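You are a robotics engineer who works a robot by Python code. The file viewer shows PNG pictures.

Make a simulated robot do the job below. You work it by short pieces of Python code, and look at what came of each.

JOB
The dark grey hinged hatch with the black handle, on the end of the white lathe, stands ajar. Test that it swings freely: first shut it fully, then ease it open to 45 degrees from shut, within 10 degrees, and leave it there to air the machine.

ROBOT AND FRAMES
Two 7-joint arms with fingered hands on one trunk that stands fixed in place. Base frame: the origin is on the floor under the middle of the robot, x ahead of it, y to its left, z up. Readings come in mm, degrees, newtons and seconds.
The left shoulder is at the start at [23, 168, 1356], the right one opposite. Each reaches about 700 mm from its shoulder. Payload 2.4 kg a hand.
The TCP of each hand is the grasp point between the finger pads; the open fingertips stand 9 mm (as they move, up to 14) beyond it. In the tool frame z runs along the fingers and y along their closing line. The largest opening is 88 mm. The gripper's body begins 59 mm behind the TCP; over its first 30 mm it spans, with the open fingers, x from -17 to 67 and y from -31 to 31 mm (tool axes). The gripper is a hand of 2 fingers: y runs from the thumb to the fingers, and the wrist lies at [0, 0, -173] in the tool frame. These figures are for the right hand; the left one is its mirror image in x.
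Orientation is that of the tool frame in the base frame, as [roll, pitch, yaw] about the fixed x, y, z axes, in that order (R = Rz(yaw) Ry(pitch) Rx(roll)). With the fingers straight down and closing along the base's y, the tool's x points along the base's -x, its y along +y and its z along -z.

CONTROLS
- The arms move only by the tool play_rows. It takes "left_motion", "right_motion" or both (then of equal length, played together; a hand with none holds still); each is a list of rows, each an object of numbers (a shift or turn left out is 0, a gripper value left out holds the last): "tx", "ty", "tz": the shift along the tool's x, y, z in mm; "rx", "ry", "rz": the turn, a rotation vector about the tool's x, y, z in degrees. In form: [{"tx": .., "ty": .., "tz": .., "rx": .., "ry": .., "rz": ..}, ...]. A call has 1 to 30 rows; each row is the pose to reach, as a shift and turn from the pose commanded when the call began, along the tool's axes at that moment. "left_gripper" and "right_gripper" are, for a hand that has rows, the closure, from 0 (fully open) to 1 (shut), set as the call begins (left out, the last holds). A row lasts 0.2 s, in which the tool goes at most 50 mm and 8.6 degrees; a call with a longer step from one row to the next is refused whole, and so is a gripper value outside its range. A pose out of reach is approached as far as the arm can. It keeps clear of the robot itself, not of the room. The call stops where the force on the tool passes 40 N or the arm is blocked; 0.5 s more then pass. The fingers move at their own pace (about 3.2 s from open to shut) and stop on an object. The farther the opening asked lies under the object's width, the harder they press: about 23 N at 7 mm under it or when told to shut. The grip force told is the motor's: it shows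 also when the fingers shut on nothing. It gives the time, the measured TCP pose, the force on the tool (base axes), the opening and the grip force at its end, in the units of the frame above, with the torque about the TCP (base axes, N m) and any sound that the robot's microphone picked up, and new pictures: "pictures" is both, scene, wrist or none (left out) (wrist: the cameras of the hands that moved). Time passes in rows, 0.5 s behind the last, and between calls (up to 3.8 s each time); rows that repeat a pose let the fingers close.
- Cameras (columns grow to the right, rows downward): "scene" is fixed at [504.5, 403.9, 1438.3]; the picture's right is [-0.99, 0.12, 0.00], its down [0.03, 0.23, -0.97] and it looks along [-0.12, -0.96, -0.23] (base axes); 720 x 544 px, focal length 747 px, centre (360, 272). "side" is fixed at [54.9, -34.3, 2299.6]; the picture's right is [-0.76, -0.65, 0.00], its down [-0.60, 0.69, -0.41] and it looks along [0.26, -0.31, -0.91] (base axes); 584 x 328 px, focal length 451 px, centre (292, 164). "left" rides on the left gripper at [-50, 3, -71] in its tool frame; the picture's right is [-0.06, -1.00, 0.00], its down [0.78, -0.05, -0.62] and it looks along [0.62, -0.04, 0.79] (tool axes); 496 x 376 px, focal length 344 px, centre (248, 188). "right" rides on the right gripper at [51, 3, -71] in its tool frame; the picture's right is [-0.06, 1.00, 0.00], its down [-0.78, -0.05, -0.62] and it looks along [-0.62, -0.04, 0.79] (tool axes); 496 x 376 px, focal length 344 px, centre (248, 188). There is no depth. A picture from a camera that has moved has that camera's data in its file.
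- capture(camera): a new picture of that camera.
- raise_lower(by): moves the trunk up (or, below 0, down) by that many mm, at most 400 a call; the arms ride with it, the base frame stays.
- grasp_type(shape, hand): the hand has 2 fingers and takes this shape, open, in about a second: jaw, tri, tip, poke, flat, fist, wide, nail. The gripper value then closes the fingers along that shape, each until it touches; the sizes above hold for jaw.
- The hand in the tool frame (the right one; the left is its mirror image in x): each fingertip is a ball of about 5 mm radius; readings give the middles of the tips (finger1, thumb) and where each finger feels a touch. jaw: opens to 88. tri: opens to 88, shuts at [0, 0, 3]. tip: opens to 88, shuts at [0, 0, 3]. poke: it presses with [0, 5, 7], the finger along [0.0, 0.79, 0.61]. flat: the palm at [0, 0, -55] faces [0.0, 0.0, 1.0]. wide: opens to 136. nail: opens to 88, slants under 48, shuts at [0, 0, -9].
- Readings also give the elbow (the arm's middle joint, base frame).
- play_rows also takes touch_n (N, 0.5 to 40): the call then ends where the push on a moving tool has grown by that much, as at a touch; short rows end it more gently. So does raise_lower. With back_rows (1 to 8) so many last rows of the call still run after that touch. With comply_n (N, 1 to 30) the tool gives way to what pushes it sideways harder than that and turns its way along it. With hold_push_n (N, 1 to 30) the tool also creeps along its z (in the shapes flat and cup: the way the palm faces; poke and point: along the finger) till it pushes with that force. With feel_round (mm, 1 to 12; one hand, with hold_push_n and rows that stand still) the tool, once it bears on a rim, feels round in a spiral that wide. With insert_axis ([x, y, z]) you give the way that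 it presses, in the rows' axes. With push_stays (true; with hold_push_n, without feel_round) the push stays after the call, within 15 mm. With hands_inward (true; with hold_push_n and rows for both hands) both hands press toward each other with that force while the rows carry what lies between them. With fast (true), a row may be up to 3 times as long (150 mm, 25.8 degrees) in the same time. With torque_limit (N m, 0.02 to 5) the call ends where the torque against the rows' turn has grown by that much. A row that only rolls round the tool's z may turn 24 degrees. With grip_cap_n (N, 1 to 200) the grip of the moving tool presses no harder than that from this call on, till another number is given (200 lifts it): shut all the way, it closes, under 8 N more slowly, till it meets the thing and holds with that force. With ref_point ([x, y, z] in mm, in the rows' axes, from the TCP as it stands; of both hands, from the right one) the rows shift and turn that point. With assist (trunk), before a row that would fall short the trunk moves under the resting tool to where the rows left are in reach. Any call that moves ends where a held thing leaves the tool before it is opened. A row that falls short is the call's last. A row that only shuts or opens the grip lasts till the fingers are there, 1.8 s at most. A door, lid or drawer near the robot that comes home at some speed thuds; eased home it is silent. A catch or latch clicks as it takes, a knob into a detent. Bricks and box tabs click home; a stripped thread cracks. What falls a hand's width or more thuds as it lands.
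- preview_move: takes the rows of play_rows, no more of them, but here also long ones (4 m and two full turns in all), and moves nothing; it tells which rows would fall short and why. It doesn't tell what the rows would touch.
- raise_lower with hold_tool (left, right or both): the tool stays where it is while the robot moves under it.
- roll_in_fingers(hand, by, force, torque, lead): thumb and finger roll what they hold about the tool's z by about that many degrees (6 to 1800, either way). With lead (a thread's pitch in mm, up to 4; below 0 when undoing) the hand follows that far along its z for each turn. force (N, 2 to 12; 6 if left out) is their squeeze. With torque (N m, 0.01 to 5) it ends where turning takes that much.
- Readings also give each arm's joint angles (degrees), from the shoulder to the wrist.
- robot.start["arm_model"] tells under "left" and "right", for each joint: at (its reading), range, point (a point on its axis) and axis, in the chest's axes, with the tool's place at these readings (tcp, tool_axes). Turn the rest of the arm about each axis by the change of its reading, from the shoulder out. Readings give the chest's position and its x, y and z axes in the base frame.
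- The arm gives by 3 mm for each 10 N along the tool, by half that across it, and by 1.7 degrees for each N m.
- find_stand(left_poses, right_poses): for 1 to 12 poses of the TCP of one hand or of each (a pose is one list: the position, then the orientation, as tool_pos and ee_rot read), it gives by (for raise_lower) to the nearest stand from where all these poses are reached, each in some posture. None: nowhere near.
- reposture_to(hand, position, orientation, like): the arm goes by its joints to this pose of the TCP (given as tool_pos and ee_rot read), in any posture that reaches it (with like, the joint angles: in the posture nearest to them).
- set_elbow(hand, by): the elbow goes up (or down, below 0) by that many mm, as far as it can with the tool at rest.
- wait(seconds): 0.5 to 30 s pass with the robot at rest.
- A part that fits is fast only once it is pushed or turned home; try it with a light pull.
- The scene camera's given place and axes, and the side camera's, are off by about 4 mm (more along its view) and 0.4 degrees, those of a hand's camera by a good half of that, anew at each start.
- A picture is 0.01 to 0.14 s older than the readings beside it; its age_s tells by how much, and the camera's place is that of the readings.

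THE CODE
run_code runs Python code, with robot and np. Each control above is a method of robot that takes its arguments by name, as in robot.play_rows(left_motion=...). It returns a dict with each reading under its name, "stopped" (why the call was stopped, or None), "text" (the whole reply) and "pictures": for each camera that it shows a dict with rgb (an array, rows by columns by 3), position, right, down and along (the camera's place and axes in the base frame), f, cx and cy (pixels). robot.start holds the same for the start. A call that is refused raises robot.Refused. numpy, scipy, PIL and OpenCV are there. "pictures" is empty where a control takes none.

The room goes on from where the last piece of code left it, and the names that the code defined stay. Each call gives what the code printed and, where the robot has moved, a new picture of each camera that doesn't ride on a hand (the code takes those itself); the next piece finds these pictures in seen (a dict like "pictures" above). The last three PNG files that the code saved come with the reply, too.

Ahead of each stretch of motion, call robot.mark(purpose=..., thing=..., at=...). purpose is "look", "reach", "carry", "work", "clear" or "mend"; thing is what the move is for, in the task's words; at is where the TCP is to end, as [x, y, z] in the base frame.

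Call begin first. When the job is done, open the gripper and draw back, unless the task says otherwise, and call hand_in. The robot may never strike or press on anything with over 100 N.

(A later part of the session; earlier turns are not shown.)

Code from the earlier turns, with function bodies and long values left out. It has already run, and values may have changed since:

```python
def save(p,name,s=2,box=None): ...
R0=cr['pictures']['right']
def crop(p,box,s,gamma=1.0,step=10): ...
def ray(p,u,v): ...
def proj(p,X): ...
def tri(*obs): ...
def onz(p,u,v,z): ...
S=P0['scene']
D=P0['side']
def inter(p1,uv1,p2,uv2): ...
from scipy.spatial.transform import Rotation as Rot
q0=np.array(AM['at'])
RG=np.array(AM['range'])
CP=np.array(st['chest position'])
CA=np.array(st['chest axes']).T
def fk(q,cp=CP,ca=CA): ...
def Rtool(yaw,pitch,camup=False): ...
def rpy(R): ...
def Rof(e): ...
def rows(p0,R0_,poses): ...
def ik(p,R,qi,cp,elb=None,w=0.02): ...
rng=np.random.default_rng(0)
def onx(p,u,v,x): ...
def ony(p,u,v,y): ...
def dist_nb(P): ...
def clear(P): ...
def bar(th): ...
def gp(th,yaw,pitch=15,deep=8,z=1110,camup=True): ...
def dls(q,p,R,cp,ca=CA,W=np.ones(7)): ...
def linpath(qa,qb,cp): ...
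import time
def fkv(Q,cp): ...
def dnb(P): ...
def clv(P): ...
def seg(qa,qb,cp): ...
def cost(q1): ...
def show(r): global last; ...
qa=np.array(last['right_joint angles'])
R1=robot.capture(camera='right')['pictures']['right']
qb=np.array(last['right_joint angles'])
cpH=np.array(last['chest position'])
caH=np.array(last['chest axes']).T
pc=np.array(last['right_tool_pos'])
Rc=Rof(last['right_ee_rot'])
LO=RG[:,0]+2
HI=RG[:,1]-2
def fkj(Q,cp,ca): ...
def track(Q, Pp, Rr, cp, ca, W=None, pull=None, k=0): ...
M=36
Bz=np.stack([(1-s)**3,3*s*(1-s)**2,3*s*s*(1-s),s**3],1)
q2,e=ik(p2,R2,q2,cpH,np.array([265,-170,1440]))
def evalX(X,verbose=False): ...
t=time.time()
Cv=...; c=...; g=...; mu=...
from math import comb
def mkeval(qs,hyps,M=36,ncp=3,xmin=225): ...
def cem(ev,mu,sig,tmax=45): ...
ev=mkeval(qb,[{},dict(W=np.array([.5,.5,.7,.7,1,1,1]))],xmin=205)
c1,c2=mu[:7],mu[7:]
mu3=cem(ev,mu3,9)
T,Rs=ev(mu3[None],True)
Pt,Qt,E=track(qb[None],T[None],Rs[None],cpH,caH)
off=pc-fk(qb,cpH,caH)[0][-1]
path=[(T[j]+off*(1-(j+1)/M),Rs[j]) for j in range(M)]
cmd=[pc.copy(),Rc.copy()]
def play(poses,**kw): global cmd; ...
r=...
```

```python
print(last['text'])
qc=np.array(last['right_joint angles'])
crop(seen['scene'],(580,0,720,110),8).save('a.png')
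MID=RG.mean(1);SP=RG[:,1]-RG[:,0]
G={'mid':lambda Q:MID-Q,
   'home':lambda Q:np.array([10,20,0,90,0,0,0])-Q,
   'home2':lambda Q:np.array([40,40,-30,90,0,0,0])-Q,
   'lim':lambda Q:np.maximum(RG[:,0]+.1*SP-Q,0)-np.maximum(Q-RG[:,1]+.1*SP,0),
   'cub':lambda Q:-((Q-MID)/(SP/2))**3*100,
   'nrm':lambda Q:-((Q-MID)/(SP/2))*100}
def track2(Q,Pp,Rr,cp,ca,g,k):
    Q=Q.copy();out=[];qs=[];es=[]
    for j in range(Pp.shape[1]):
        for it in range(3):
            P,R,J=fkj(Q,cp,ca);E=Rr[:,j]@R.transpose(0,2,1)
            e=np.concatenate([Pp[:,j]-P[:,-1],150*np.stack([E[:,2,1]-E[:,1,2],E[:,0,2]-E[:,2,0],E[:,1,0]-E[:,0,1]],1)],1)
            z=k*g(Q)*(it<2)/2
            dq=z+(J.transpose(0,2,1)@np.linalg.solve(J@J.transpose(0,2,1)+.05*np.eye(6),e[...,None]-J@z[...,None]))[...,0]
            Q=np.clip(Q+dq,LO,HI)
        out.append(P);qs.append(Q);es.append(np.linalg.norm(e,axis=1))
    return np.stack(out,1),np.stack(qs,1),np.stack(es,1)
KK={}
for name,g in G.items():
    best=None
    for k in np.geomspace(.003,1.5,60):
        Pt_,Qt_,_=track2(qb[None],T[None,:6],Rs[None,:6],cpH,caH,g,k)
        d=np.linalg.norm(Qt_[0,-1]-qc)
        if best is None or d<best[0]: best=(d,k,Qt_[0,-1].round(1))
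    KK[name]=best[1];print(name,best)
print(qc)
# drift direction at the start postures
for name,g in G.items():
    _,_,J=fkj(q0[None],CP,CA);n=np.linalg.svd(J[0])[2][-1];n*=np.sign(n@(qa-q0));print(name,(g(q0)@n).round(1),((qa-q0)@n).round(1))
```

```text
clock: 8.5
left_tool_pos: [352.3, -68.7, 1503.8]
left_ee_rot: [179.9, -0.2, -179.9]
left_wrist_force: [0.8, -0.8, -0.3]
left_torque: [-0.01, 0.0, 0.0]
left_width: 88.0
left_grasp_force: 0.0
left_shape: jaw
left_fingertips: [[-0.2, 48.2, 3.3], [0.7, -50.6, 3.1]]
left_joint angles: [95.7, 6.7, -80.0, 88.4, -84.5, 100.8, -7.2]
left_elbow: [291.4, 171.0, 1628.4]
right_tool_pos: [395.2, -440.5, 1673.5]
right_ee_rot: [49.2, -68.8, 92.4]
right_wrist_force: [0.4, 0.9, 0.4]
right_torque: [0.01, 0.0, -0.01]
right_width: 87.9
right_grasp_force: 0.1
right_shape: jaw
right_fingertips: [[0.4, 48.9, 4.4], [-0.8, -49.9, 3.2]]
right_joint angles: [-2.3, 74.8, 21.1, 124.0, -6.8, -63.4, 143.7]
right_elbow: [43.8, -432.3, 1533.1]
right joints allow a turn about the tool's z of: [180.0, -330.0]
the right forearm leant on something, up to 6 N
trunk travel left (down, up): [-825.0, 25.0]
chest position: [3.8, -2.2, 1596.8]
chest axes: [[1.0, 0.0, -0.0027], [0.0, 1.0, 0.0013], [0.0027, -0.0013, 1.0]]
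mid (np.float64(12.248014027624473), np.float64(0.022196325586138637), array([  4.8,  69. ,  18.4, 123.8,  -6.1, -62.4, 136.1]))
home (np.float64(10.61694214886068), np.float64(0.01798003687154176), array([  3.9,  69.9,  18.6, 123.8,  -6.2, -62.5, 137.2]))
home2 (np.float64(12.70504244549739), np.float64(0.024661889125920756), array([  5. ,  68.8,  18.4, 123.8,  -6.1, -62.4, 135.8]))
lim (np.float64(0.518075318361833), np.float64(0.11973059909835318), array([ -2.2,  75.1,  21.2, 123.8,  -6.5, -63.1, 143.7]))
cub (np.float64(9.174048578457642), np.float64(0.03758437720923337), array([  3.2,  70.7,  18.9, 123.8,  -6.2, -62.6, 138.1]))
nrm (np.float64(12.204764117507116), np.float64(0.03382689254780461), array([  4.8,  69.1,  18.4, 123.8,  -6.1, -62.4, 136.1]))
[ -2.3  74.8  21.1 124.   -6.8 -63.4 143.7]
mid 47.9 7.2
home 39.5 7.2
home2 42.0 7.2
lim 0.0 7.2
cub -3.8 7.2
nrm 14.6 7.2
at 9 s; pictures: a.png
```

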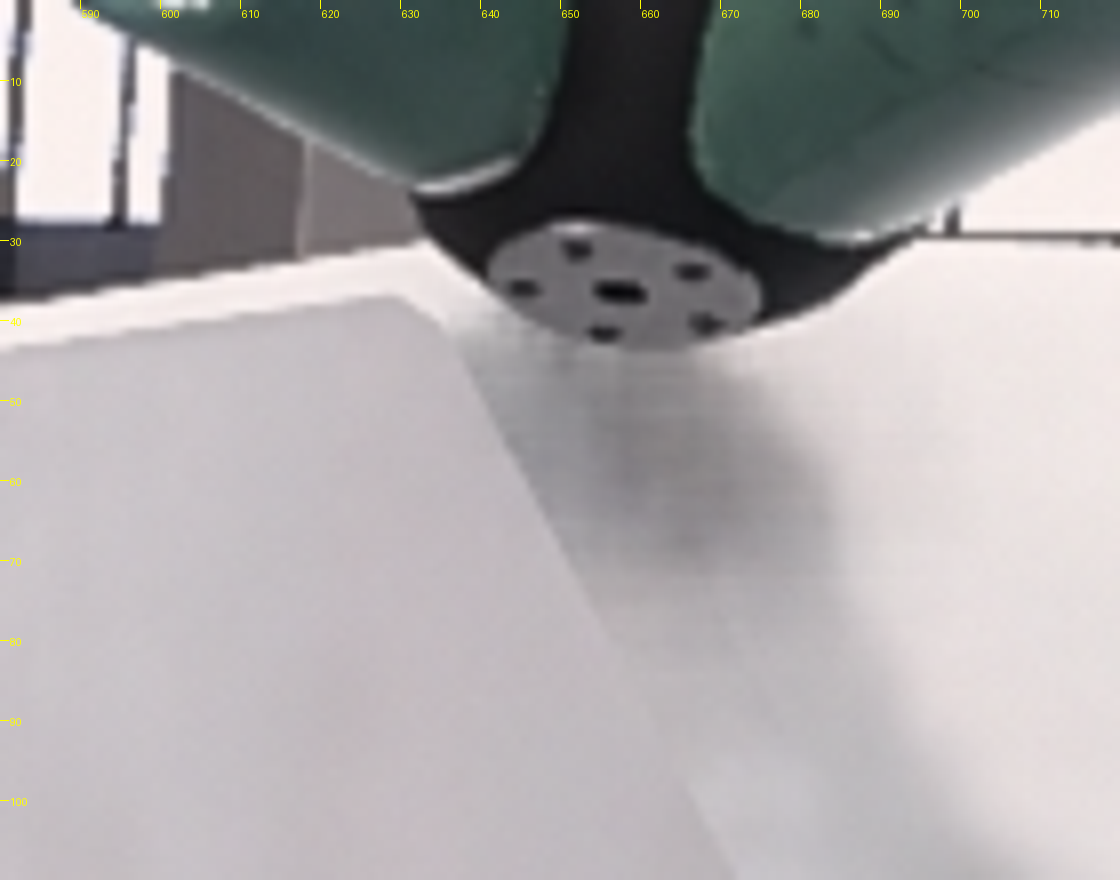

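```python
def dnb(P):
    dx=np.maximum(P[...,0]-52,0)
    d=np.maximum.reduce([P[...,1]+330,(P[...,1]+330)*.664+(P[...,2]-1368)*.747,P[...,2]-1525,0*dx])
    d2=np.hypot(np.maximum(P[...,1]+335,0),np.maximum(P[...,2]-1476,0))
    return np.hypot(dx,np.minimum(d,d2))
def clv(P):
    s=np.linspace(0,1,8)[None,:,None]
    return np.minimum((dnb(P[:,1:2]+s*(P[:,3:4]-P[:,1:2]))-52).min(1),(dnb(P[:,3:4]+s*(P[:,5:6]-P[:,3:4]))-(55-13*s[...,0])).min(1))
HY=[('mid',0),('mid',.008),('mid',.025),('home',.02),('lim',.12),('cub',.04)]
Pc,Rcc=fk(qc,cpH,caH);print(clv(Pc[None]))
def bez(X,pa,Ra,M,pe=None,Re=None):
    n=len(X);C=np.concatenate([np.zeros((n,1,6)),X.reshape(n,-1,6)],1)
    if pe is not None: C=np.concatenate([C,np.tile(np.r_[pe-pa,Rot.from_matrix(Re@Ra.T).as_rotvec(degrees=True)*3],(n,1,1))],1)
    d=C.shape[1]-1;s=np.linspace(0,1,M+1)[1:]
    B=np.stack([comb(d,k)*s**k*(1-s)**(d-k) for k in range(d+1)],1)
    V=np.einsum('mk,nkj->nmj',B,C)
    T=pa+V[...,:3];R=(Rot.from_rotvec(V[...,3:].reshape(-1,3)/3,degrees=True).as_matrix()@Ra).reshape(n,M,3,3)
    TT=np.concatenate([np.tile(pa,(n,1,1)),T],1);RR=np.concatenate([np.tile(Ra,(n,1,1,1)),R],1)
    dl=np.linalg.norm(np.diff(TT,axis=1),axis=2);da=np.degrees(np.arccos(np.clip(((RR[:,1:]*RR[:,:-1]).sum((2,3))-1)/2,-1,1)))
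    return T,R,dl,da
def ev(X,verbose=False):
    n=len(X);M=8;T,R,dl,da=bez(X,Pc[-1],Rcc,M)
    c=dl.sum(1)+2*da.sum(1)+100*np.maximum(0,da.max(1)-8)+20*np.maximum(0,dl.max(1)-35)
    for h,k in HY:
        Pt,Qt,E=track2(np.tile(qc,(n,1)),T,R,cpH,caH,G[h],k)
        cl=clv(Pt.reshape(-1,8,3)).reshape(n,M)
        c+=4*np.maximum(0,np.minimum(np.arange(1,M+1)*9,45)-cl).sum(1)+3*np.maximum(0,150-Pt[:,-1,3,0])+5*E.max(1)+5*np.maximum(0,Qt[:,:,5].max(1)+20)+5*np.maximum(0,-Qt[:,:,5].min(1)-100)+5*np.maximum(0,Pt[:,:,5:,1].max((1,2))+220)
        if verbose: print(h,k,cl.round(),Pt[0,-1,3].round(),Pt[0,-1,5].round(),Qt[0,-1].round())
    if verbose: return T[0],R[0]
    return c
mu=cem(ev,np.array([10,10,80,0,0,0,40,30,120,0,0,0.]),25,25)
T,Rs=ev(mu[None],True);print(mu.round(),T.round(),Rs[-1].round(2))
```

```text
[1.48698891]
230 141.39372747630713
mid 0 [[ 14.  32.  64. 102. 120. 130. 137. 141.]] [ 150. -367. 1728.] [ 369. -272. 1651.] [-36. 130.  27. 103.  26. -99. 170.]
mid 0.008 [[ 13.  31.  65. 105. 121. 131. 137. 140.]] [ 150. -367. 1728.] [ 369. -272. 1651.] [-36. 130.  27. 103.  26. -99. 170.]
mid 0.025 [[ 11.  28.  69. 110. 122. 130. 136. 140.]] [ 150. -369. 1725.] [ 369. -272. 1651.] [ -37.  129.   28.  103.   25. -100.  169.]
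home 0.02 [[ 12.  29.  67. 107. 121. 129. 135. 139.]] [ 150. -371. 1723.] [ 369. -272. 1651.] [ -37.  129.   29.  103.   25. -100.  169.]
lim 0.12 [[ 14.  32.  64. 102. 120. 129. 135. 139.]] [ 150. -371. 1723.] [ 369. -272. 1651.] [ -37.  128.   29.  103.   25. -100.  168.]
cub 0.04 [[ 12.  30.  66. 105. 121. 129. 135. 139.]] [ 150. -370. 1724.] [ 369. -272. 1651.] [ -37.  129.   29.  103.   25. -100.  169.]
[  -3.   -1.    1.   -1.   82.  -16.   40.    7.   -6.   -6.   49. -103.] [[ 392. -439. 1674.]
 [ 394. -439. 1674.]
 [ 397. -438. 1673.]
 [ 401. -438. 1673.]
 [ 407. -437. 1672.]
 [ 414. -435. 1671.]
 [ 422. -434. 1670.]
 [ 432. -432. 1668.]] [[ 0.44 -0.82  0.36]
 [ 0.26 -0.27 -0.93]
 [ 0.86  0.5   0.1 ]]
at 9 s; pictures: none, as the robot has not moved
```

```python
def ev(X,verbose=False):
    n=len(X);M=10;T,R,dl,da=bez(X,Pc[-1],Rcc,M)
    c=dl.sum(1)+2*da.sum(1)+100*np.maximum(0,da.max(1)-8)+20*np.maximum(0,dl.max(1)-35)
    for h,k in HY:
        Pt,Qt,E=track2(np.tile(qc,(n,1)),T,R,cpH,caH,G[h],k)
        cl=clv(Pt.reshape(-1,8,3)).reshape(n,M)
        c+=4*np.maximum(0,np.minimum(np.arange(1,M+1)*6,45)-cl).sum(1)+3*np.maximum(0,160-Pt[:,-1,3,0])+5*E.max(1)+5*np.maximum(0,Qt[:,:,5].max(1)+20)+5*np.maximum(0,-Qt[:,:,5].min(1)-95)+5*np.maximum(0,Pt[:,:,5:,1].max((1,2))+220)+20*np.maximum(0,Qt[:,:,1].max(1)-83)
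        if verbose: print(h,k,cl.round(),Pt[0,-1,3].round(),Pt[0,-1,5].round(),Qt[0,-1].round())
    if verbose: return T[0],R[0]
    return c
mu=cem(ev,np.array([0,0,80,0,0,0,20,20,140,0,0,0,60,60,160,0,0,0.]),25,35)
T,Rs=ev(mu[None],True);print(mu.round(),T.round(),Rs[-1].round(2))
Pt,Qt,E=track2(qc[None],T[None],Rs[None],cpH,caH,G['lim'],.12)
for j in range(10): print(Qt[0,j].round(),Pt[0,j,3].round(),Pt[0,j,5].round())
```

```text
280 125.31870511649346
mid 0 [[19. 24. 23. 31. 35. 40. 45. 48. 49. 47.]] [ 160. -392. 1528.] [ 328. -284. 1680.] [ 54.  58. -24. 112. -15. -94. 142.]
mid 0.008 [[17. 23. 22. 29. 33. 39. 43. 47. 47. 46.]] [ 164. -386. 1519.] [ 328. -284. 1680.] [ 53.  56. -20. 112. -17. -94. 140.]
mid 0.025 [[14. 19. 18. 25. 30. 36. 42. 46. 47. 46.]] [ 175. -371. 1501.] [ 328. -284. 1680.] [ 50.  50. -13. 112. -21. -91. 134.]
home 0.02 [[15. 20. 18. 25. 30. 36. 42. 46. 47. 46.]] [ 176. -370. 1499.] [ 328. -284. 1680.] [ 50.  50. -13. 112. -22. -91. 133.]
lim 0.12 [[18. 23. 22. 29. 33. 39. 44. 47. 48. 46.]] [ 163. -388. 1522.] [ 328. -284. 1680.] [ 53.  57. -21. 112. -16. -94. 141.]
cub 0.04 [[16. 21. 20. 27. 32. 37. 43. 46. 47. 45.]] [ 170. -379. 1510.] [ 328. -284. 1680.] [ 51.  53. -17. 112. -19. -93. 137.]
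[  5.  -1.   0.  62. -48. -45.  29.   9.  24.  56.  -9. -66.  25.   7.  20.  56. -20. -58.] [[ 394. -439. 1674.]
 [ 397. -438. 1676.]
 [ 401. -437. 1679.]
 [ 404. -436. 1682.]
 [ 408. -435. 1685.]
 [ 412. -434. 1689.]
 [ 415. -433. 1691.]
 [ 417. -432. 1693.]
 [ 418. -432. 1694.]
 [ 418. -432. 1694.]] [[-0.06 -0.85  0.52]
 [ 0.05 -0.52 -0.85]
 [ 1.   -0.02  0.08]]
[ 10.  81.   5. 123.  -9. -73. 156.] [  56. -434. 1558.] [ 269. -326. 1634.]
[ 30.  78. -14. 122.  -9. -80. 158.] [  76. -431. 1556.] [ 282. -314. 1640.]
[ 37.  71. -15. 120. -11. -84. 152.] [ 101. -420. 1535.] [ 294. -305. 1648.]
[ 42.  66. -17. 118. -13. -88. 149.] [ 121. -410. 1525.] [ 304. -298. 1656.]
[ 47.  62. -19. 116. -14. -91. 146.] [ 137. -402. 1522.] [ 313. -292. 1665.]
[ 50.  60. -20. 114. -15. -93. 143.] [ 150. -396. 1522.] [ 320. -288. 1672.]
[ 52.  58. -21. 112. -16. -94. 141.] [ 158. -391. 1523.] [ 325. -285. 1678.]
[ 54.  57. -22. 112. -16. -95. 140.] [ 163. -388. 1523.] [ 328. -284. 1681.]
[ 54.  57. -22. 111. -16. -95. 140.] [ 165. -387. 1524.] [ 329. -283. 1682.]
[ 53.  57. -21. 112. -16. -94. 141.] [ 163. -388. 1522.] [ 328. -284. 1680.]
at 9 s; pictures: none, as the robot has not moved
```

```python
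def track2(Q,Pp,Rr,cp,ca,g,k,W=np.ones(7),lam=.05,its=3):
    Q=Q.copy();out=[];qs=[];es=[]
    for j in range(Pp.shape[1]):
        for it in range(its):
            P,R,J=fkj(Q,cp,ca);E=Rr[:,j]@R.transpose(0,2,1)
            e=np.concatenate([Pp[:,j]-P[:,-1],150*np.stack([E[:,2,1]-E[:,1,2],E[:,0,2]-E[:,2,0],E[:,1,0]-E[:,0,1]],1)],1)
            z=k*g(Q)*(it<2)/2;Jw=J*W
            dq=z+W*(Jw.transpose(0,2,1)@np.linalg.solve(Jw@Jw.transpose(0,2,1)+lam*np.eye(6),e[...,None]-J@z[...,None]))[...,0]
            Q=np.clip(Q+dq,LO,HI)
        out.append(P);qs.append(Q);es.append(np.linalg.norm(e,axis=1))
    return np.stack(out,1),np.stack(qs,1),np.stack(es,1)
Wp=np.array([.5,.5,.7,.7,1,1,1]);Wd=np.array([1,1,1,1,.5,.5,.5])
HY=[('mid',0,{}),('mid',.015,{}),('home',.012,{}),('lim',.1,{}),('cub',.025,{}),('lim',.07,dict(W=Wp)),('mid',.01,dict(W=Wd)),('lim',.07,dict(lam=1,its=6))]
def ev(X,verbose=False):
    n=len(X);M=16;T,R,dl,da=bez(X,Pc[-1],Rcc,M)
    c=dl.sum(1)+2*da.sum(1)+100*np.maximum(0,da.max(1)-4)+20*np.maximum(0,dl.max(1)-22)
    for h,k,kw in HY:
        Pt,Qt,E=track2(np.tile(qc,(n,1)),T,R,cpH,caH,G[h],k,**kw)
        cl=clv(Pt.reshape(-1,8,3)).reshape(n,M)
        c+=3*np.maximum(0,np.minimum(np.arange(1,M+1)*6,55)-cl).sum(1)+3*np.maximum(0,175-Pt[:,-1,3,0])+5*E.max(1)+5*np.maximum(0,Qt[:,:,5].max(1)+20)+5*np.maximum(0,-Qt[:,:,5].min(1)-90)+5*np.maximum(0,Pt[:,:,5:,1].max((1,2))+220)+20*np.maximum(0,Qt[:,:,1].max(1)-85)+2*np.maximum(0,Qt[:,:,6].max(1)-146)
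        if verbose: print(h,k,cl.round(),Pt[0,-1,3].round(),Pt[0,-1,5].round(),Qt[0,-1].round())
    if verbose: return T[0],R[0]
    return c
mu=cem(ev,np.array([20,10,50,0,0,0,50,20,90,0,0,0,70,50,120,0,0,0.]),20,50)
T,Rs=ev(mu[None],True);print(mu.round(),T.round(),Rs[-1].round(2))
Pt,Qt,E=track2(qc[None],T[None],Rs[None],cpH,caH,G['lim'],.06)
for j in range(1,16,2): print(Qt[0,j].round(),Pt[0,j,3].round(),Pt[0,j,5].round())
```

```text
167 502.38396633178024
mid 0 [[31. 13. 20. 26. 33. 40. 46. 51. 54. 56. 58. 59. 59. 58. 57. 56.]] [ 189. -359. 1500.] [ 380. -267. 1634.] [ 53.  48. -27. 101. -31. -79. 137.]
mid 0.015 [[26. 12. 18. 24. 32. 40. 46. 51. 55. 58. 60. 61. 62. 62. 61. 60.]] [ 198. -336. 1476.] [ 380. -267. 1634.] [ 49.  40. -17. 101. -35. -75. 130.]
home 0.012 [[27. 12. 18. 24. 32. 40. 46. 52. 56. 59. 61. 62. 62. 62. 62. 61.]] [ 199. -334. 1473.] [ 380. -267. 1634.] [ 48.  40. -16. 101. -36. -74. 129.]
lim 0.1 [[29. 13. 19. 25. 33. 40. 46. 51. 54. 56. 58. 59. 59. 58. 57. 56.]] [ 190. -357. 1497.] [ 380. -267. 1634.] [ 52.  47. -26. 101. -31. -79. 137.]
cub 0.025 [[28. 13. 19. 25. 33. 40. 46. 51. 55. 57. 59. 60. 60. 60. 59. 58.]] [ 195. -345. 1484.] [ 380. -267. 1634.] [ 50.  43. -20. 101. -34. -76. 132.]
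lim 0.07 [[49. 27. 29. 32. 37. 42. 47. 52. 55. 57. 58. 59. 59. 58. 57. 56.]] [ 186. -367. 1511.] [ 380. -267. 1634.] [ 55.  51. -32. 101. -28. -81. 140.]
mid 0.01 [[11. 12. 20. 26. 33. 40. 46. 51. 54. 57. 59. 60. 61. 60. 60. 59.]] [ 197. -339. 1478.] [ 380. -267. 1634.] [ 49.  41. -18. 101. -35. -75. 131.]
lim 0.07 [[18. 11. 18. 25. 33. 40. 46. 51. 54. 57. 58. 59. 59. 58. 57. 56.]] [ 191. -356. 1496.] [ 380. -267. 1634.] [ 52.  47. -25. 101. -31. -79. 136.]
[117.  47. -21.   9. -47. -53.  80.  33.  12.  23.  -1. -53.  88.  36.   1.  16. -14. -46.] [[ 412. -431. 1670.]
 [ 429. -424. 1668.]
 [ 443. -418. 1667.]
 [ 454. -414. 1666.]
 [ 463. -410. 1667.]
 [ 469. -407. 1668.]
 [ 474. -406. 1669.]
 [ 477. -404. 1670.]
 [ 479. -404. 1672.]
 [ 480. -403. 1674.]
 [ 480. -403. 1675.]
 [ 479. -403. 1676.]
 [ 479. -403. 1677.]
 [ 479. -403. 1677.]
 [ 479. -403. 1676.]
 [ 480. -403. 1674.]] [[-0.01 -0.82  0.58]
 [ 0.28 -0.56 -0.78]
 [ 0.96  0.15  0.23]]
[ 33.  68. -17. 117. -19. -72. 147.] [ 104. -416. 1521.] [ 309. -310. 1619.]
[ 42.  57. -22. 110. -28. -75. 143.] [ 146. -389. 1498.] [ 344. -290. 1616.]
[ 48.  51. -25. 105. -32. -76. 141.] [ 170. -371. 1494.] [ 367. -277. 1619.]
[ 51.  48. -26. 102. -33. -78. 140.] [ 184. -361. 1495.] [ 378. -270. 1625.]
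[ 53.  47. -27. 101. -32. -80. 138.] [ 191. -357. 1497.] [ 382. -266. 1633.]
[ 53.  47. -27. 101. -31. -80. 136.] [ 193. -356. 1500.] [ 382. -265. 1639.]
[ 53.  47. -26. 101. -30. -80. 135.] [ 192. -357. 1500.] [ 380. -266. 1640.]
[ 53.  47. -26. 101. -31. -79. 137.] [ 190. -358. 1498.] [ 380. -267. 1634.]
at 9 s; pictures: none, as the robot has not moved
```

```python
for d,rv in (((85,35,0),(0,-5,-15)),((85,35,50),(0,-5,-15)),((85,20,50),(0,0,-10)),((85,20,90),(0,0,-10)),((100,0,40),(0,0,0)),((100,0,0),(0,0,0)),((90,10,40),(-12,8,-10))):
    X=np.r_[d,np.array(rv)*3.][None];T_,R_,_,_=bez(X,Pc[-1],Rcc,40);cs=[];es=[]
    for h,k,kw in HY:
        Pt,Qt,E=track2(qc[None],T_,R_,cpH,caH,G[h],k*.35,**kw);cs.append(clv(Pt[0]));es.append(Pt[0,-1,3].round())
    print(d,rv,np.min(cs,0)[[0,1,2,3,5,7,9,12,15,20,25,30,39]].round(),np.min(es,0),np.max(es,0))
```

```text
(85, 35, 0) (0, -5, -15) [ 2.  3.  3.  3.  2.  1.  0.  3.  8. 14. 21. 30. 48.] [ 159. -396. 1476.] [ 187. -348. 1648.]
(85, 35, 50) (0, -5, -15) [ 3.  4.  5.  7.  9. 10. 10. 14. 20. 26. 35. 46. 66.] [ 154. -389. 1504.] [ 205. -346. 1680.]
(85, 20, 50) (0, 0, -10) [ 3.  4.  6.  7.  9. 11. 13. 15. 18. 26. 32. 40. 59.] [ 131. -397. 1512.] [ 190. -364. 1691.]
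(85, 20, 90) (0, 0, -10) [ 3.  5.  7. 10. 13. 16. 18. 23. 27. 35. 43. 55. 75.] [ 127. -388. 1536.] [ 206. -359. 1719.]
(100, 0, 40) (0, 0, 0) [ 2.  3.  4.  5.  7.  9. 10. 11. 13. 20. 26. 31. 45.] [ 117. -411. 1513.] [ 168. -382. 1669.]
(100, 0, 0) (0, 0, 0) [ 2.  2.  3.  3.  3.  2.  1.  1.  2.  7. 14. 18. 28.] [ 119. -416. 1492.] [ 153. -382. 1646.]
(90, 10, 40) (-12, 8, -10) [ 3.  5.  6.  8. 11. 13. 15. 18. 18. 23. 29. 34. 48.] [ 124. -392. 1515.] [ 172. -380. 1716.]
at 9 s; pictures: none, as the robot has not moved
```

```python
X=np.array([[30,12,60,0,-5,-12,100,42,70,0,-15,-36.]])
T_,R_,dl,da=bez(X,cmd[0],cmd[1],7)
robot.mark(purpose='mend',thing='right elbow, off the neighbouring machine',at=T_[0,-1].round().tolist())
Tm,Rm,_,_=bez(X,Pc[-1],Rcc,14)
for h,k,kw in HY:
    Pt,Qt,E=track2(qc[None],Tm,Rm,cpH,caH,G[h],k*.7,**kw);print(h,k,clv(Pt[0]).round(),Qt[0,-1].round())
r=play(list(zip(T_[0],R_[0])))
```

```text
mid 0 [ 13.  31.  73.  96. 108. 114. 116. 119. 121. 123. 125. 126. 128. 130.] [-48. 124.  53.  96.   3. -82. 170.]
mid 0.015 [11. 26. 35. 23. 25. 30. 34. 38. 43. 50. 57. 64. 71. 78.] [ 62.  44. -25.  96. -28. -71. 125.]
home 0.012 [ 12.  27.  45.  81. 104. 113. 116. 118. 120. 122. 124. 126. 128. 130.] [-48. 123.  53.  96.   3. -82. 170.]
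lim 0.1 [ 12.  30.  67.  94. 106. 113. 116. 118. 120. 122. 124. 125. 127. 129.] [-49. 123.  54.  96.   3. -82. 170.]
cub 0.025 [ 12.  28.  57.  94. 107. 113. 116. 118. 120. 122. 124. 126. 128. 130.] [-49. 123.  53.  96.   3. -82. 170.]
lim 0.07 [ 13.  32.  68.  97. 112. 116. 120. 123. 125. 128. 130. 132. 133. 135.] [-44. 126.  46.  96.   6. -82. 170.]
mid 0.01 [ 8. 15. 20. 23. 29. 34. 39. 42. 47. 52. 58. 65. 71. 77.] [ 66.  48. -32.  96. -25. -74. 130.]
lim 0.07 [ 12.  27.  50.  87. 105. 111. 114. 116. 118. 120. 121. 123. 125. 127.] [-50. 123.  56.  96.   2. -82. 170.]
stopped None
clock 11.0
right_tool_pos [495.2, -398.2, 1743.5]
right_ee_rot [35.2, -68.5, 93.5]
right_wrist_force [-0.3, -0.1, 0.9]
right_torque [0.0, 0.01, 0.01]
right_width 87.9
right_grasp_force 0.1
right_fingertips [[0.4, 48.9, 4.4], [-0.8, -49.9, 3.2]]
right_joint angles [64.4, 46.0, -28.5, 96.0, -26.7, -72.9, 127.6]
right_elbow [208.9, -352.1, 1535.2]
left_tool_pos [352.6, -68.7, 1503.7]
chest position [6.6, -2.4, 1596.3]
chest axes [[1.0, 0.0001, -0.0036], [-0.0001, 1.0, 0.0013], [0.0036, -0.0013, 1.0]]
right joints allow a turn about the tool's z of [130.0, -350.0]
at 11 s; pictures: scene, side
```

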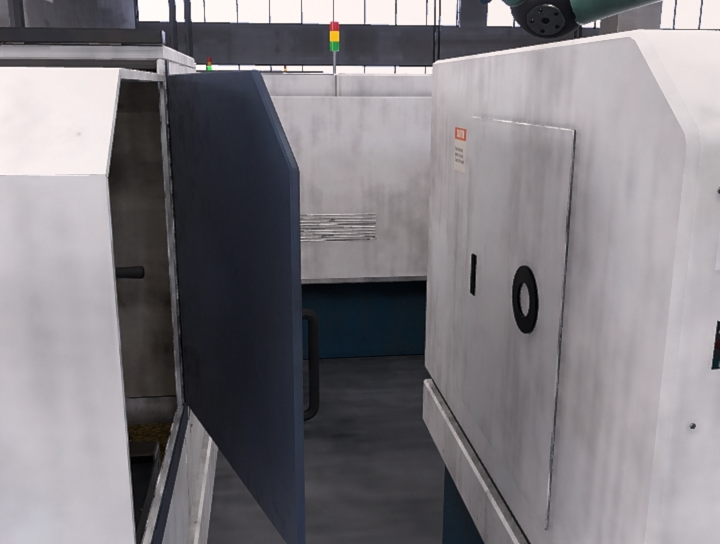

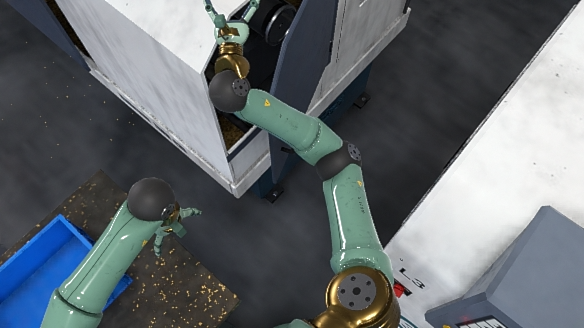

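```python
qd=np.array(last['right_joint angles'])
def upsample(pa,Ra,Ts,Rs_,n):
    To=[];Ro=[]
    for p,R in zip(Ts,Rs_):
        rv=Rot.from_matrix(R@Ra.T).as_rotvec()
        for k in range(1,n+1): To.append(pa+(p-pa)*k/n);Ro.append(Rot.from_rotvec(rv*k/n).as_matrix()@Ra)
        pa,Ra=p,R
    return np.array(To)[None],np.array(Ro)[None]
Pb,Rb=fk(qb,cpH,caH)
TA1=[path[j][0]-off*(1-(j+1)/36) for j in range(6)];RA1=[path[j][1] for j in range(6)]
Tm,Rm,_,_=bez(X,Pc[-1],Rcc,7)
res=[]
ks=np.r_[0,np.geomspace(.001,.5,50)]
for n in (1,2,4):
  a=upsample(Pb[-1],Rb,TA1,RA1,n);b=upsample(Pc[-1],Rcc,Tm[0],Rm[0],n)
  for h in G:
    for wn,W in (('1',np.ones(7)),('p',Wp),('d',Wd)):
      for lam,its in ((.05,3),(1,6),(4,15)):
        N=len(ks)
        f=lambda q,d:track2(np.tile(q,(N,1)),np.repeat(d[0],N,0),np.repeat(d[1],N,0),cpH,caH,G[h],ks[:,None],W,lam,its)[1][:,-1]
        e1=np.linalg.norm(f(qb,a)-qc,axis=1);e2=np.linalg.norm(f(qc,b)-qd,axis=1);i=np.argmin(e1+e2)
        res.append((round(e1[i]+e2[i],1),round(e1[i],1),round(e2[i],1),n,h,wn,lam,round(ks[i]*n,4)))
for x in sorted(res)[:25]: print(*x)
```

```text
1.1 0.7 0.4 2 lim 1 0.05 0.4672
1.4 0.5 0.9 4 lim 1 0.05 0.4366
2.1 1.1 1.1 4 lim 1 1 0.4366
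2.2 1.3 0.9 1 home d 4 0.0185
2.5 1.4 1.1 2 lim 1 1 0.4672
2.5 1.6 0.9 1 lim 1 1 0.5
2.8 1.7 1.1 4 lim 1 4 0.4366
3.2 0.8 2.4 2 home d 4 0.0196
3.2 1.5 1.8 1 home2 d 4 0.021
3.3 1.4 1.9 1 mid d 4 0.021
3.5 2.5 1.0 2 lim 1 4 0.4672
4.0 1.5 2.4 1 nrm d 4 0.0349
4.1 2.6 1.5 1 mid d 1 0.021
4.7 3.6 1.1 1 cub d 4 0.051
4.9 1.9 2.9 1 home d 1 0.021
5.1 3.1 2.0 1 nrm d 1 0.0349
5.2 1.3 3.9 1 cub p 4 0.1597
5.4 2.1 3.4 2 cub d 4 0.042
5.8 2.6 3.2 2 home2 d 4 0.0223
5.8 2.7 3.2 1 cub d 1 0.0449
6.0 2.8 3.2 1 lim 1 0.05 0.4404
6.2 3.8 2.4 4 cub d 4 0.0445
6.3 4.9 1.3 1 home2 d 1 0.021
6.5 2.1 4.5 4 home2 d 4 0.0236
6.5 3.2 3.3 2 mid d 4 0.0223
at 11 s; pictures: none, as the robot has not moved
```

```python
B0=np.array([450.8,-501.])
p2,R2=gp(20,-19,deep=-65,z=1108);p2=p2+[0,0,400]
q2,e=ik(p2,R2,np.array([60,5,70,100,5,-90,30.]),cpH,np.array([265,-170,1440]));print(q2.round(),np.round(seg(qd,q2,cpH)[:5]))
robot.mark(purpose='reach',thing='black handle of the hatch',at=(p2-[0,0,400]).round().tolist())
r=robot.reposture_to(hand='right',position=p2.tolist(),orientation=rpy(R2).tolist(),like=q2.tolist());show(r)
if r['stopped'] is None and r['right_elbow'][0]>200 and r['right_joint angles'][1]<40:
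    r=robot.raise_lower(by=-400);show(r)
    R3=robot.capture(camera='right')['pictures']['right'];crop(R3,(0,0,496,376),3,0.8,20).save('a.png')
```

```text
[ 59.   2.  70. 113.   9. -91.  30.] [ 77.  89.   0. 309.  49.]
stopped None
clock 14.7
right_tool_pos [392.7, -480.2, 1524.4]
right_ee_rot [179.5, -74.9, -18.9]
right_wrist_force [0.3, 0.0, 0.4]
right_torque [0.03, 0.01, 0.02]
right_width 87.9
right_grasp_force 0.1
right_fingertips [[0.4, 48.9, 4.4], [-0.8, -49.9, 3.2]]
right_joint angles [80.2, -3.1, 87.6, 113.7, -6.6, -92.1, 5.2]
right_elbow [290.1, -183.0, 1551.1]
left_tool_pos [352.3, -68.9, 1503.8]
chest position [6.0, -1.1, 1595.2]
chest axes [[1.0, 0.0, -0.0035], [0.0, 1.0, 0.0011], [0.0035, -0.0011, 1.0]]
stopped None
clock 20.6
right_tool_pos [390.6, -480.3, 1125.9]
right_ee_rot [179.7, -74.9, -19.0]
right_wrist_force [0.5, 0.1, 0.2]
right_torque [0.02, -0.02, 0.0]
right_width 87.9
right_grasp_force 0.0
right_fingertips [[0.4, 48.9, 4.4], [-0.8, -49.9, 3.2]]
right_joint angles [63.0, 1.3, 72.7, 115.9, 7.9, -94.8, 27.0]
right_elbow [272.3, -199.0, 1067.5]
left_tool_pos [352.3, -68.4, 1103.9]
chest position [17.3, -2.3, 1196.7]
chest axes [[0.9984, 0.0001, -0.0572], [0.0, 1.0, 0.0011], [0.0572, -0.0011, 0.9984]]
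at 21 s; pictures: scene, side, a.png
```

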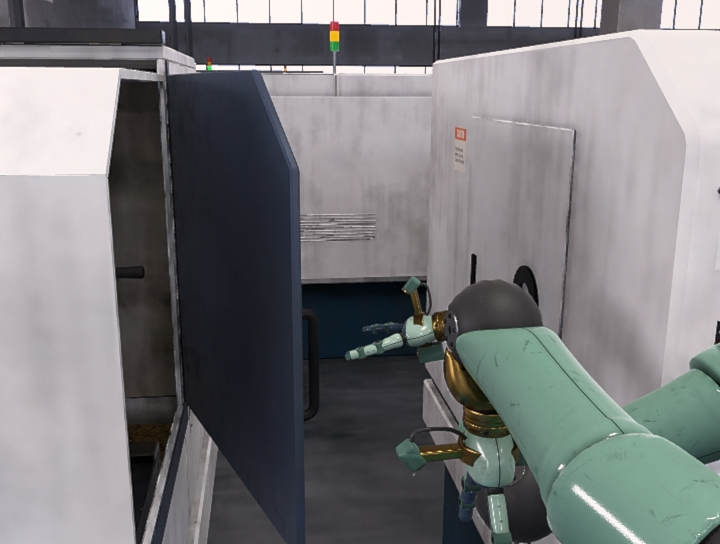

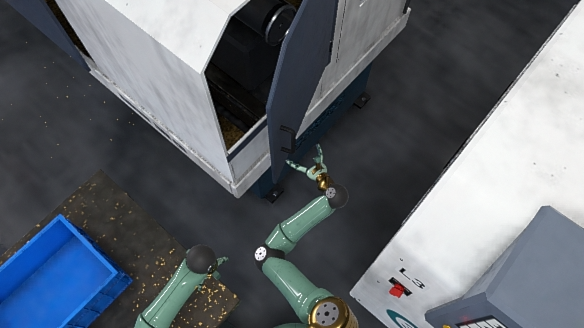

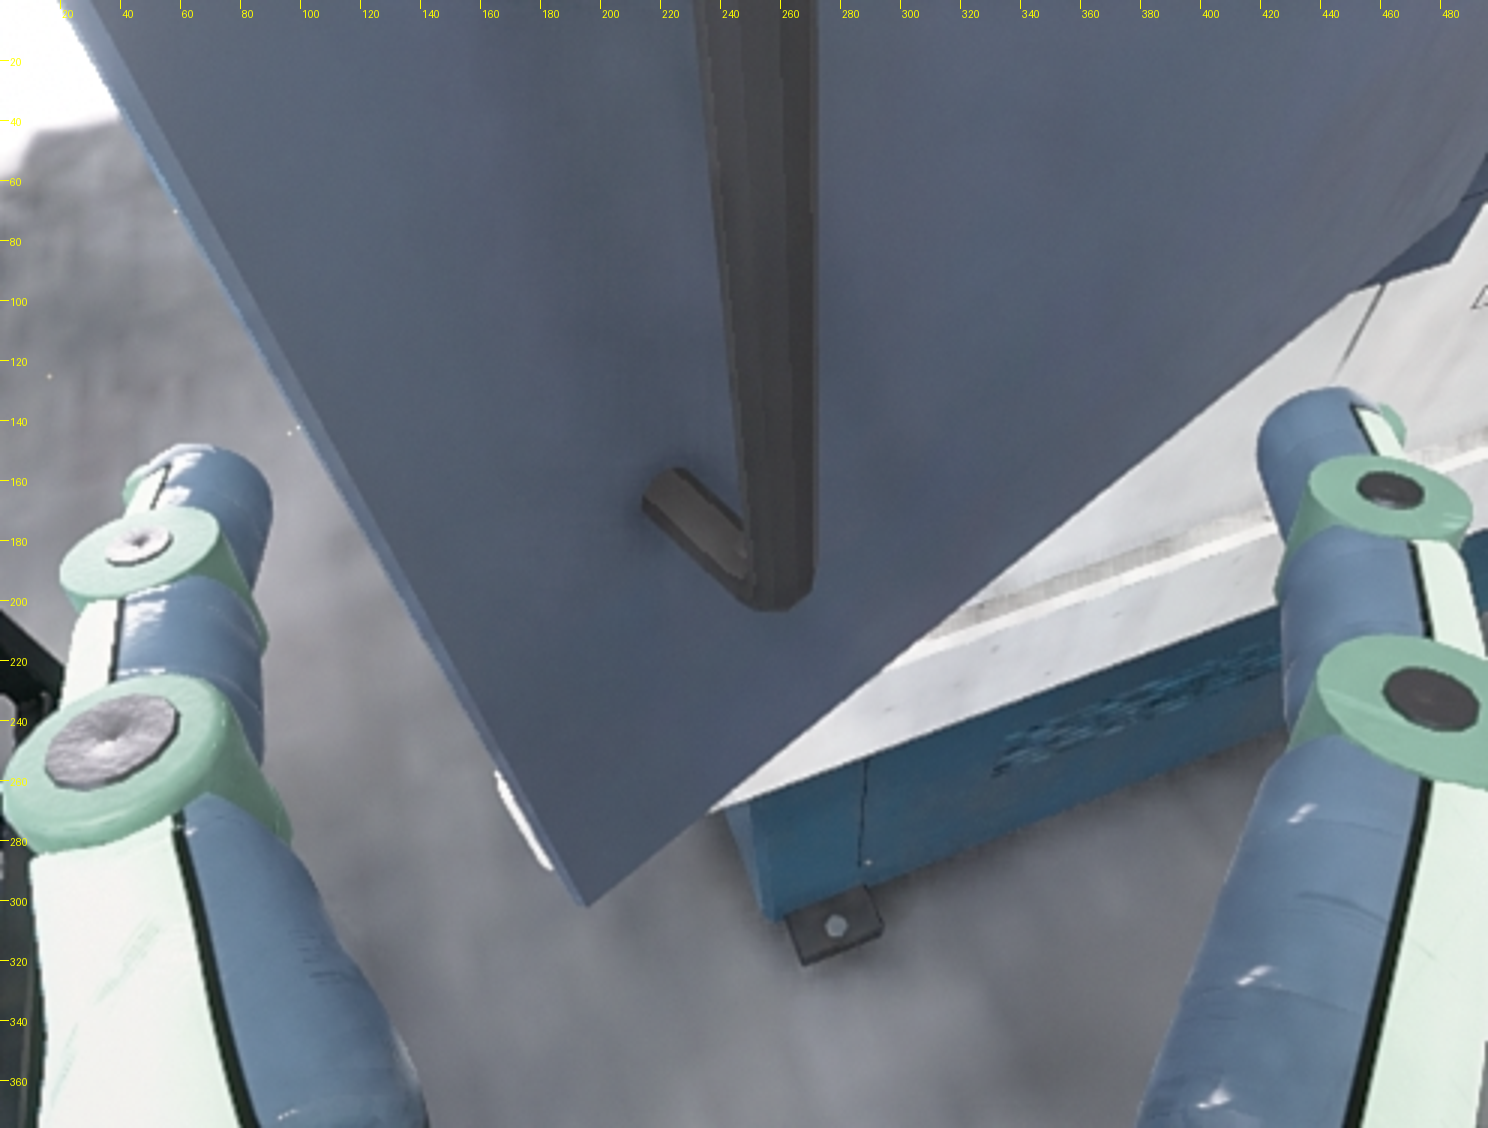

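```python
for uv in [(251.8,2),(255.5,80),(259.5,165)]:
    o,d=ray(R3,*uv);print(o,np.degrees(np.arctan2(d[1],d[0])).round(2),inter(S,(313.6,360),R3,uv)[1],inter(D,(293.3,141),R3,uv)[1],inter(R1,(151,137),R3,uv)[1])
b=[np.degrees(np.arctan2(*ray(R3,*uv)[1][1::-1])) for uv in [(231,2),(272.5,2)]];print('dia',np.radians(b[0]-b[1])*np.linalg.norm(B0-R3['position'][:2]))
print('foot',tri((R3,222,163),(R1,173.3,132),(R0,141.5,224.5)))
print('door corner',tri((R3,195.5,302),(R1,209.5,85.5),(R0,196,142.5)))
print('hinge bottom',tri((R3,450,97.5),(D,325.3,66.7)),tri((R3,483,87),(D,330.3,62.3),(R1,17,162.5)))
for z in (845,850): 
    a,b=onz(R3,195.5,302,z),onz(R3,450,97.5,z);print(a,b,np.degrees(np.arctan2(b[0]-a[0],a[1]-b[1])))
    a,b=onz(R1,209.5,85.5,z),onz(R1,70,147,z);print(a,b,np.degrees(np.arctan2(b[0]-a[0],a[1]-b[1])))
print('skirt',onz(R3,238,270,473),onz(R3,425,202,473),onz(R1,242,94.5,473),onz(R1,1,107.5,473))
# fingertips as seen by the scene camera
pc=np.array(last['right_tool_pos']);Rc=Rof(last['right_ee_rot'])
for t in last['right_fingertips']: print(pc+Rc@t,proj(S,pc+Rc@t))
crop(seen['scene'],(290,260,450,430),7).save('a.png')
cpL=np.array(last['chest position']);caL=np.array(last['chest axes']).T;qe=np.array(last['right_joint angles'])
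cmd=[pc,Rc]
pp=[gp(20,-19,deep=5,z=1108)]+[gp(t,t-39,deep=5,z=1108) for t in (15,10,5,0,-1,-2)]+[gp(t,-39+t*7/44,deep=5,z=1108) for t in (0,5,10,15,20,25,30,35,40,44)]
print(robot.preview_move(right_motion=rows(*cmd,pp))['text'])
Pt,Qt,E=track2(qe[None],*upsample(pc,Rc,*zip(*pp),3),cpL,caL,G['lim'],.4)
for j in range(2,Pt.shape[1],6): print(Qt[0,j].round(),Pt[0,j,3].round(),Pt[0,j,5].round(),clv(Pt[0,j:j+1]).round())
```

```text
[ 336.6 -463.8 1192.9] -19.26 [ 450.7 -503.7 1136.7] [ 454.9 -505.1 1134.6] [ 459.4 -506.7 1132.4]
[ 336.6 -463.8 1192.9] -19.23 [ 450.7 -503.6 1105.4] [ 454.8 -505.  1102.2] [ 459.2 -506.6 1098.8]
[ 336.6 -463.8 1192.9] -19.17 [ 450.7 -503.5 1051.3] [ 454.7 -504.8 1046.4] [ 458.7 -506.2 1041.4]
dia 13.998184794774609
foot (array([ 489. , -488.2, 1015.7]), [array([-2.3,  3.2]), array([-0.7,  0.9]), array([-0.7,  0. ])])
door corner (array([ 470.8, -433.8,  846.6]), [array([-0.5,  0.6]), array([-0.4,  0.6]), array([ 0.1, -0.5])])
hinge bottom (array([ 685.1, -963.6,  769.4]), [array([4.9, 1.2]), array([-2., -0.])]) (array([ 659. , -974. ,  811.2]), [array([-1.5, -0.9]), array([ 0.3, -0. ]), array([-0.3, -0.5])])
[ 471.9 -434.3  845. ] [ 628.  -869.9  845. ] 19.71546016336723
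[ 470.3 -433.   845. ] [ 603.6 -794.6  845. ] 20.235872908224675
[ 469.9 -434.7  850. ] [ 623.8 -864.   850. ] 19.722277764447046
[ 468.4 -432.3  850. ] [ 600.8 -791.4  850. ] 20.238906681886643
skirt [ 650.8 -510.1  473. ] [ 647.3 -994.1  473. ] [ 651.  -379.6  473. ] [  646.6 -1206.5   473. ]
[ 378.55381222 -527.89347301 1125.20668414] [366.70699579 335.14370342]
[ 409.80278549 -434.15522126 1124.22595568] [351.24889133 361.62179268]
every row is in reach
right fingertips at the last pose, as now bent (base frame): [[267.0, -670.0, 1104.0], [318.0, -586.0, 1105.0]]
[ 64.   3.  72.  97.   7. -78.  25.] [ 273. -210. 1075.] [ 297. -448. 1152.] [105.]
[ 70.  -5.  68.  84.  -8. -51.  35.] [ 287. -172. 1097.] [ 391. -394. 1152.] [110.]
[ 84.  -0.  82.  48. -51. -17.  62.] [ 302. -192. 1157.] [ 492. -356. 1152.] [108.]
[ 85.   6.  82.  32. -93. -14. 105.] [ 299. -220. 1165.] [ 512. -351. 1152.] [104.]
[ 79.  -7.  76.  69. -27. -30.  43.] [ 299. -162. 1134.] [ 448. -363. 1152.] [110.]
[ 71.  -9.  73.  93. -11. -51.  33.] [ 288. -154. 1100.] [ 361. -388. 1152.] [110.]
[ 66.  -2.  75. 105.  -2. -69.  28.] [ 279. -187. 1081.] [ 279. -427. 1152.] [108.]
[ 64.  11.  81. 106.   6. -83.  24.] [ 263. -248. 1073.] [ 205. -480. 1152.] [95.]
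[ 62.  26.  86.  96.  11. -90.  20.] [ 232. -313. 1079.] [ 146. -537. 1152.] [52.]
at 21 s; pictures: scene, side, a.png
```

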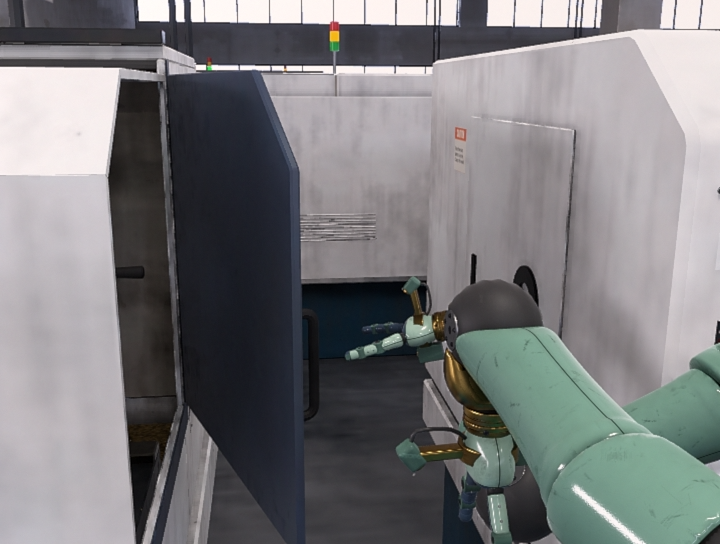

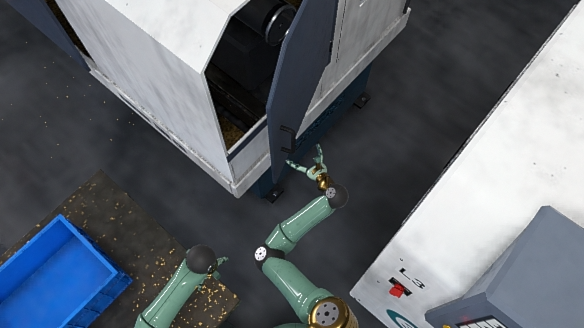

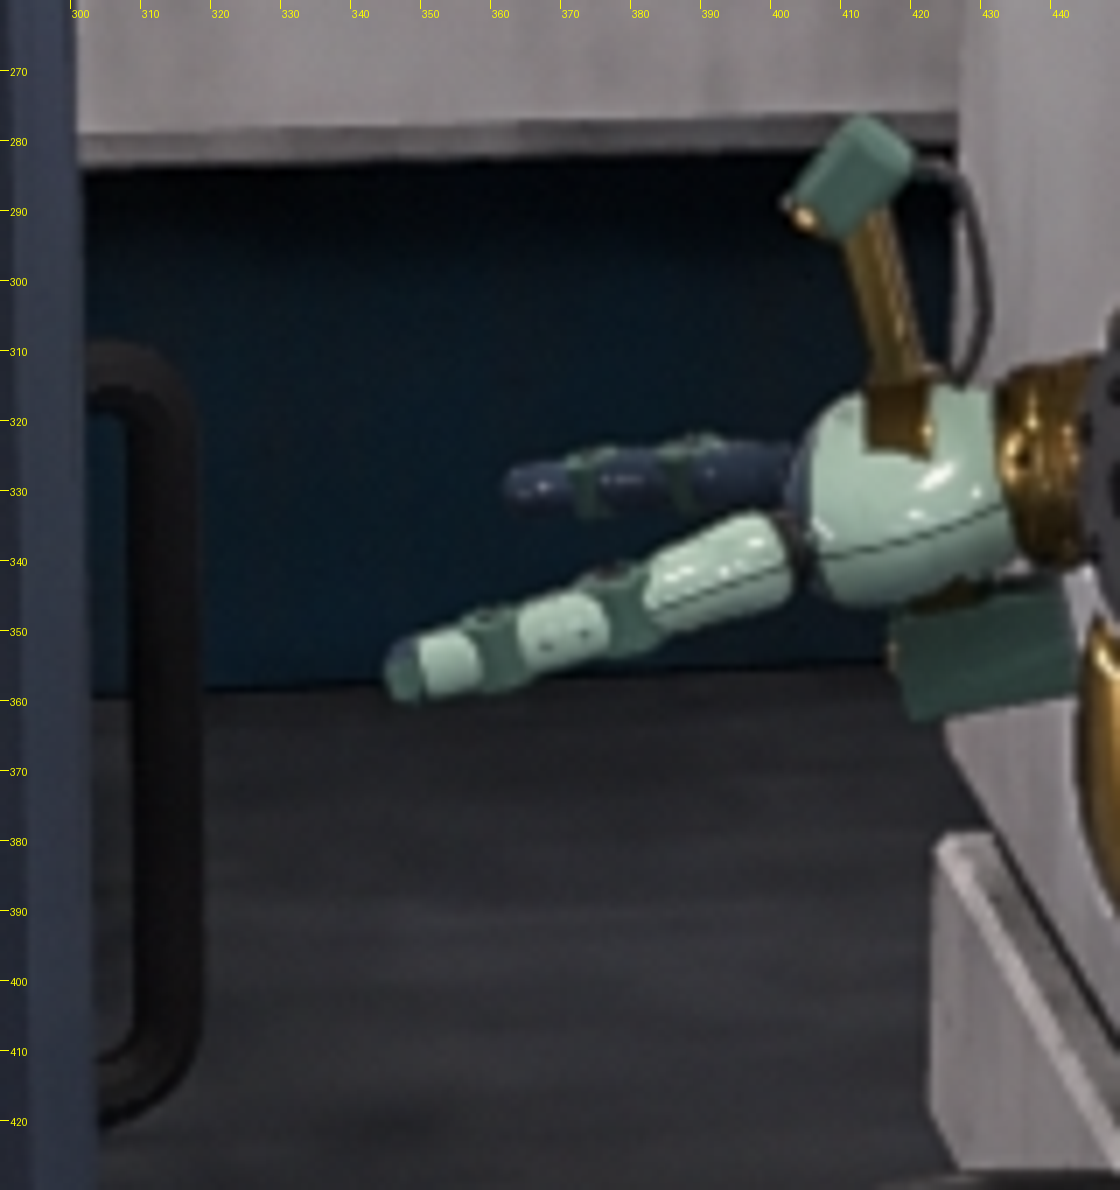

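```python
B0=np.array([450.7,-503.3]);H=np.array([657,-957.]);TH0=20.3;ZG=1106
pg,Rg=gp(TH0,-19,deep=6,z=ZG)
robot.mark(purpose='reach',thing='black handle of the hatch',at=pg.round().tolist())
ease=lambda n:(1-np.cos(np.pi*np.arange(1,n+1)/n))/2
r=play([(cmd[0]+s*(pg-cmd[0]),Rg) for s in ease(11)],right_gripper=0.64)
if r['stopped'] is None and np.linalg.norm(r['right_wrist_force'])<4:
    r=play([(pg,Rg)]*5,right_gripper=1.0,grip_cap_n=16,pictures='wrist')
    R4=r['pictures']['right'];crop(R4,(0,0,496,376),3,0.8,20).save('a.png');print(r['text'])
```

```text
stopped None
clock 23.0
right_tool_pos [456.7, -505.9, 1104.3]
right_ee_rot [179.7, -74.8, -18.5]
right_wrist_force [0.0, 0.1, 0.0]
right_torque [0.01, 0.01, 0.01]
right_width 31.4
right_grasp_force 0.1
right_fingertips [[-0.5, 20.9, 2.9], [0.3, -21.9, 2.9]]
right_joint angles [64.0, 3.9, 71.5, 96.8, 7.5, -79.1, 25.7]
right_elbow [268.5, -215.3, 1070.3]
left_tool_pos [352.4, -68.4, 1103.7]
chest position [17.5, -2.5, 1196.7]
chest axes [[0.9984, 0.0001, -0.0574], [0.0, 1.0, 0.0012], [0.0574, -0.0012, 0.9984]]
right joints allow a turn about the tool's z of [240.0, -330.0]
stopped None
clock 25.2
right_tool_pos [456.7, -505.8, 1104.3]
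right_ee_rot [179.8, -74.8, -18.6]
right_wrist_force [-0.5, 0.2, 0.5]
right_torque [0.0, -0.02, -0.04]
right_width 0.0
right_grasp_force 7.8
right_fingertips [[-0.2, 4.4, 3.0], [0.3, -2.0, 1.7]]
right_joint angles [64.0, 3.9, 71.5, 96.9, 7.5, -79.1, 25.7]
right_elbow [268.5, -215.3, 1070.3]
left_tool_pos [352.4, -68.4, 1103.6]
chest position [17.5, -2.6, 1196.7]
chest axes [[0.9984, 0.0001, -0.0574], [0.0, 1.0, 0.0013], [0.0574, -0.0013, 0.9984]]
left_mean force [-0.06, -0.16, -0.15]
right_mean force [0.08, -0.25, -0.09]
right joints allow a turn about the tool's z of [240.0, -330.0]
clock: 25.2
left_tool_pos: [352.4, -68.4, 1103.6]
left_ee_rot: [179.9, -0.1, -179.9]
left_wrist_force: [0.1, 0.2, 0.2]
left_mean force: [-0.06, -0.16, -0.15]
left_torque: [0.0, 0.01, 0.02]
left_width: 88.0
left_grasp_force: 0.0
left_shape: jaw
left_fingertips: [[-0.2, 48.2, 3.3], [0.7, -50.6, 3.1]]
left_joint angles: [98.9, 7.2, -79.5, 92.1, -83.8, 101.0, -3.9]
left_elbow: [306.3, 175.4, 1227.7]
right_tool_pos: [456.7, -505.8, 1104.3]
right_ee_rot: [179.8, -74.8, -18.6]
right_wrist_force: [-0.5, 0.2, 0.5]
right_mean force: [0.08, -0.25, -0.09]
right_torque: [0.0, -0.02, -0.04]
right_width: 0.0
right_grasp_force: 7.8
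right_shape: jaw
right_fingertips: [[-0.2, 4.4, 3.0], [0.3, -2.0, 1.7]]
right_joint angles: [64.0, 3.9, 71.5, 96.9, 7.5, -79.1, 25.7]
right_elbow: [268.5, -215.3, 1070.3]
right joints allow a turn about the tool's z of: [240.0, -330.0]
trunk travel left (down, up): [-425.0, 425.0]
chest position: [17.5, -2.6, 1196.7]
chest axes: [[0.9984, 0.0001, -0.0574], [0.0, 1.0, 0.0013], [0.0574, -0.0013, 0.9984]]
at 25 s; pictures: scene, side, a.png
```

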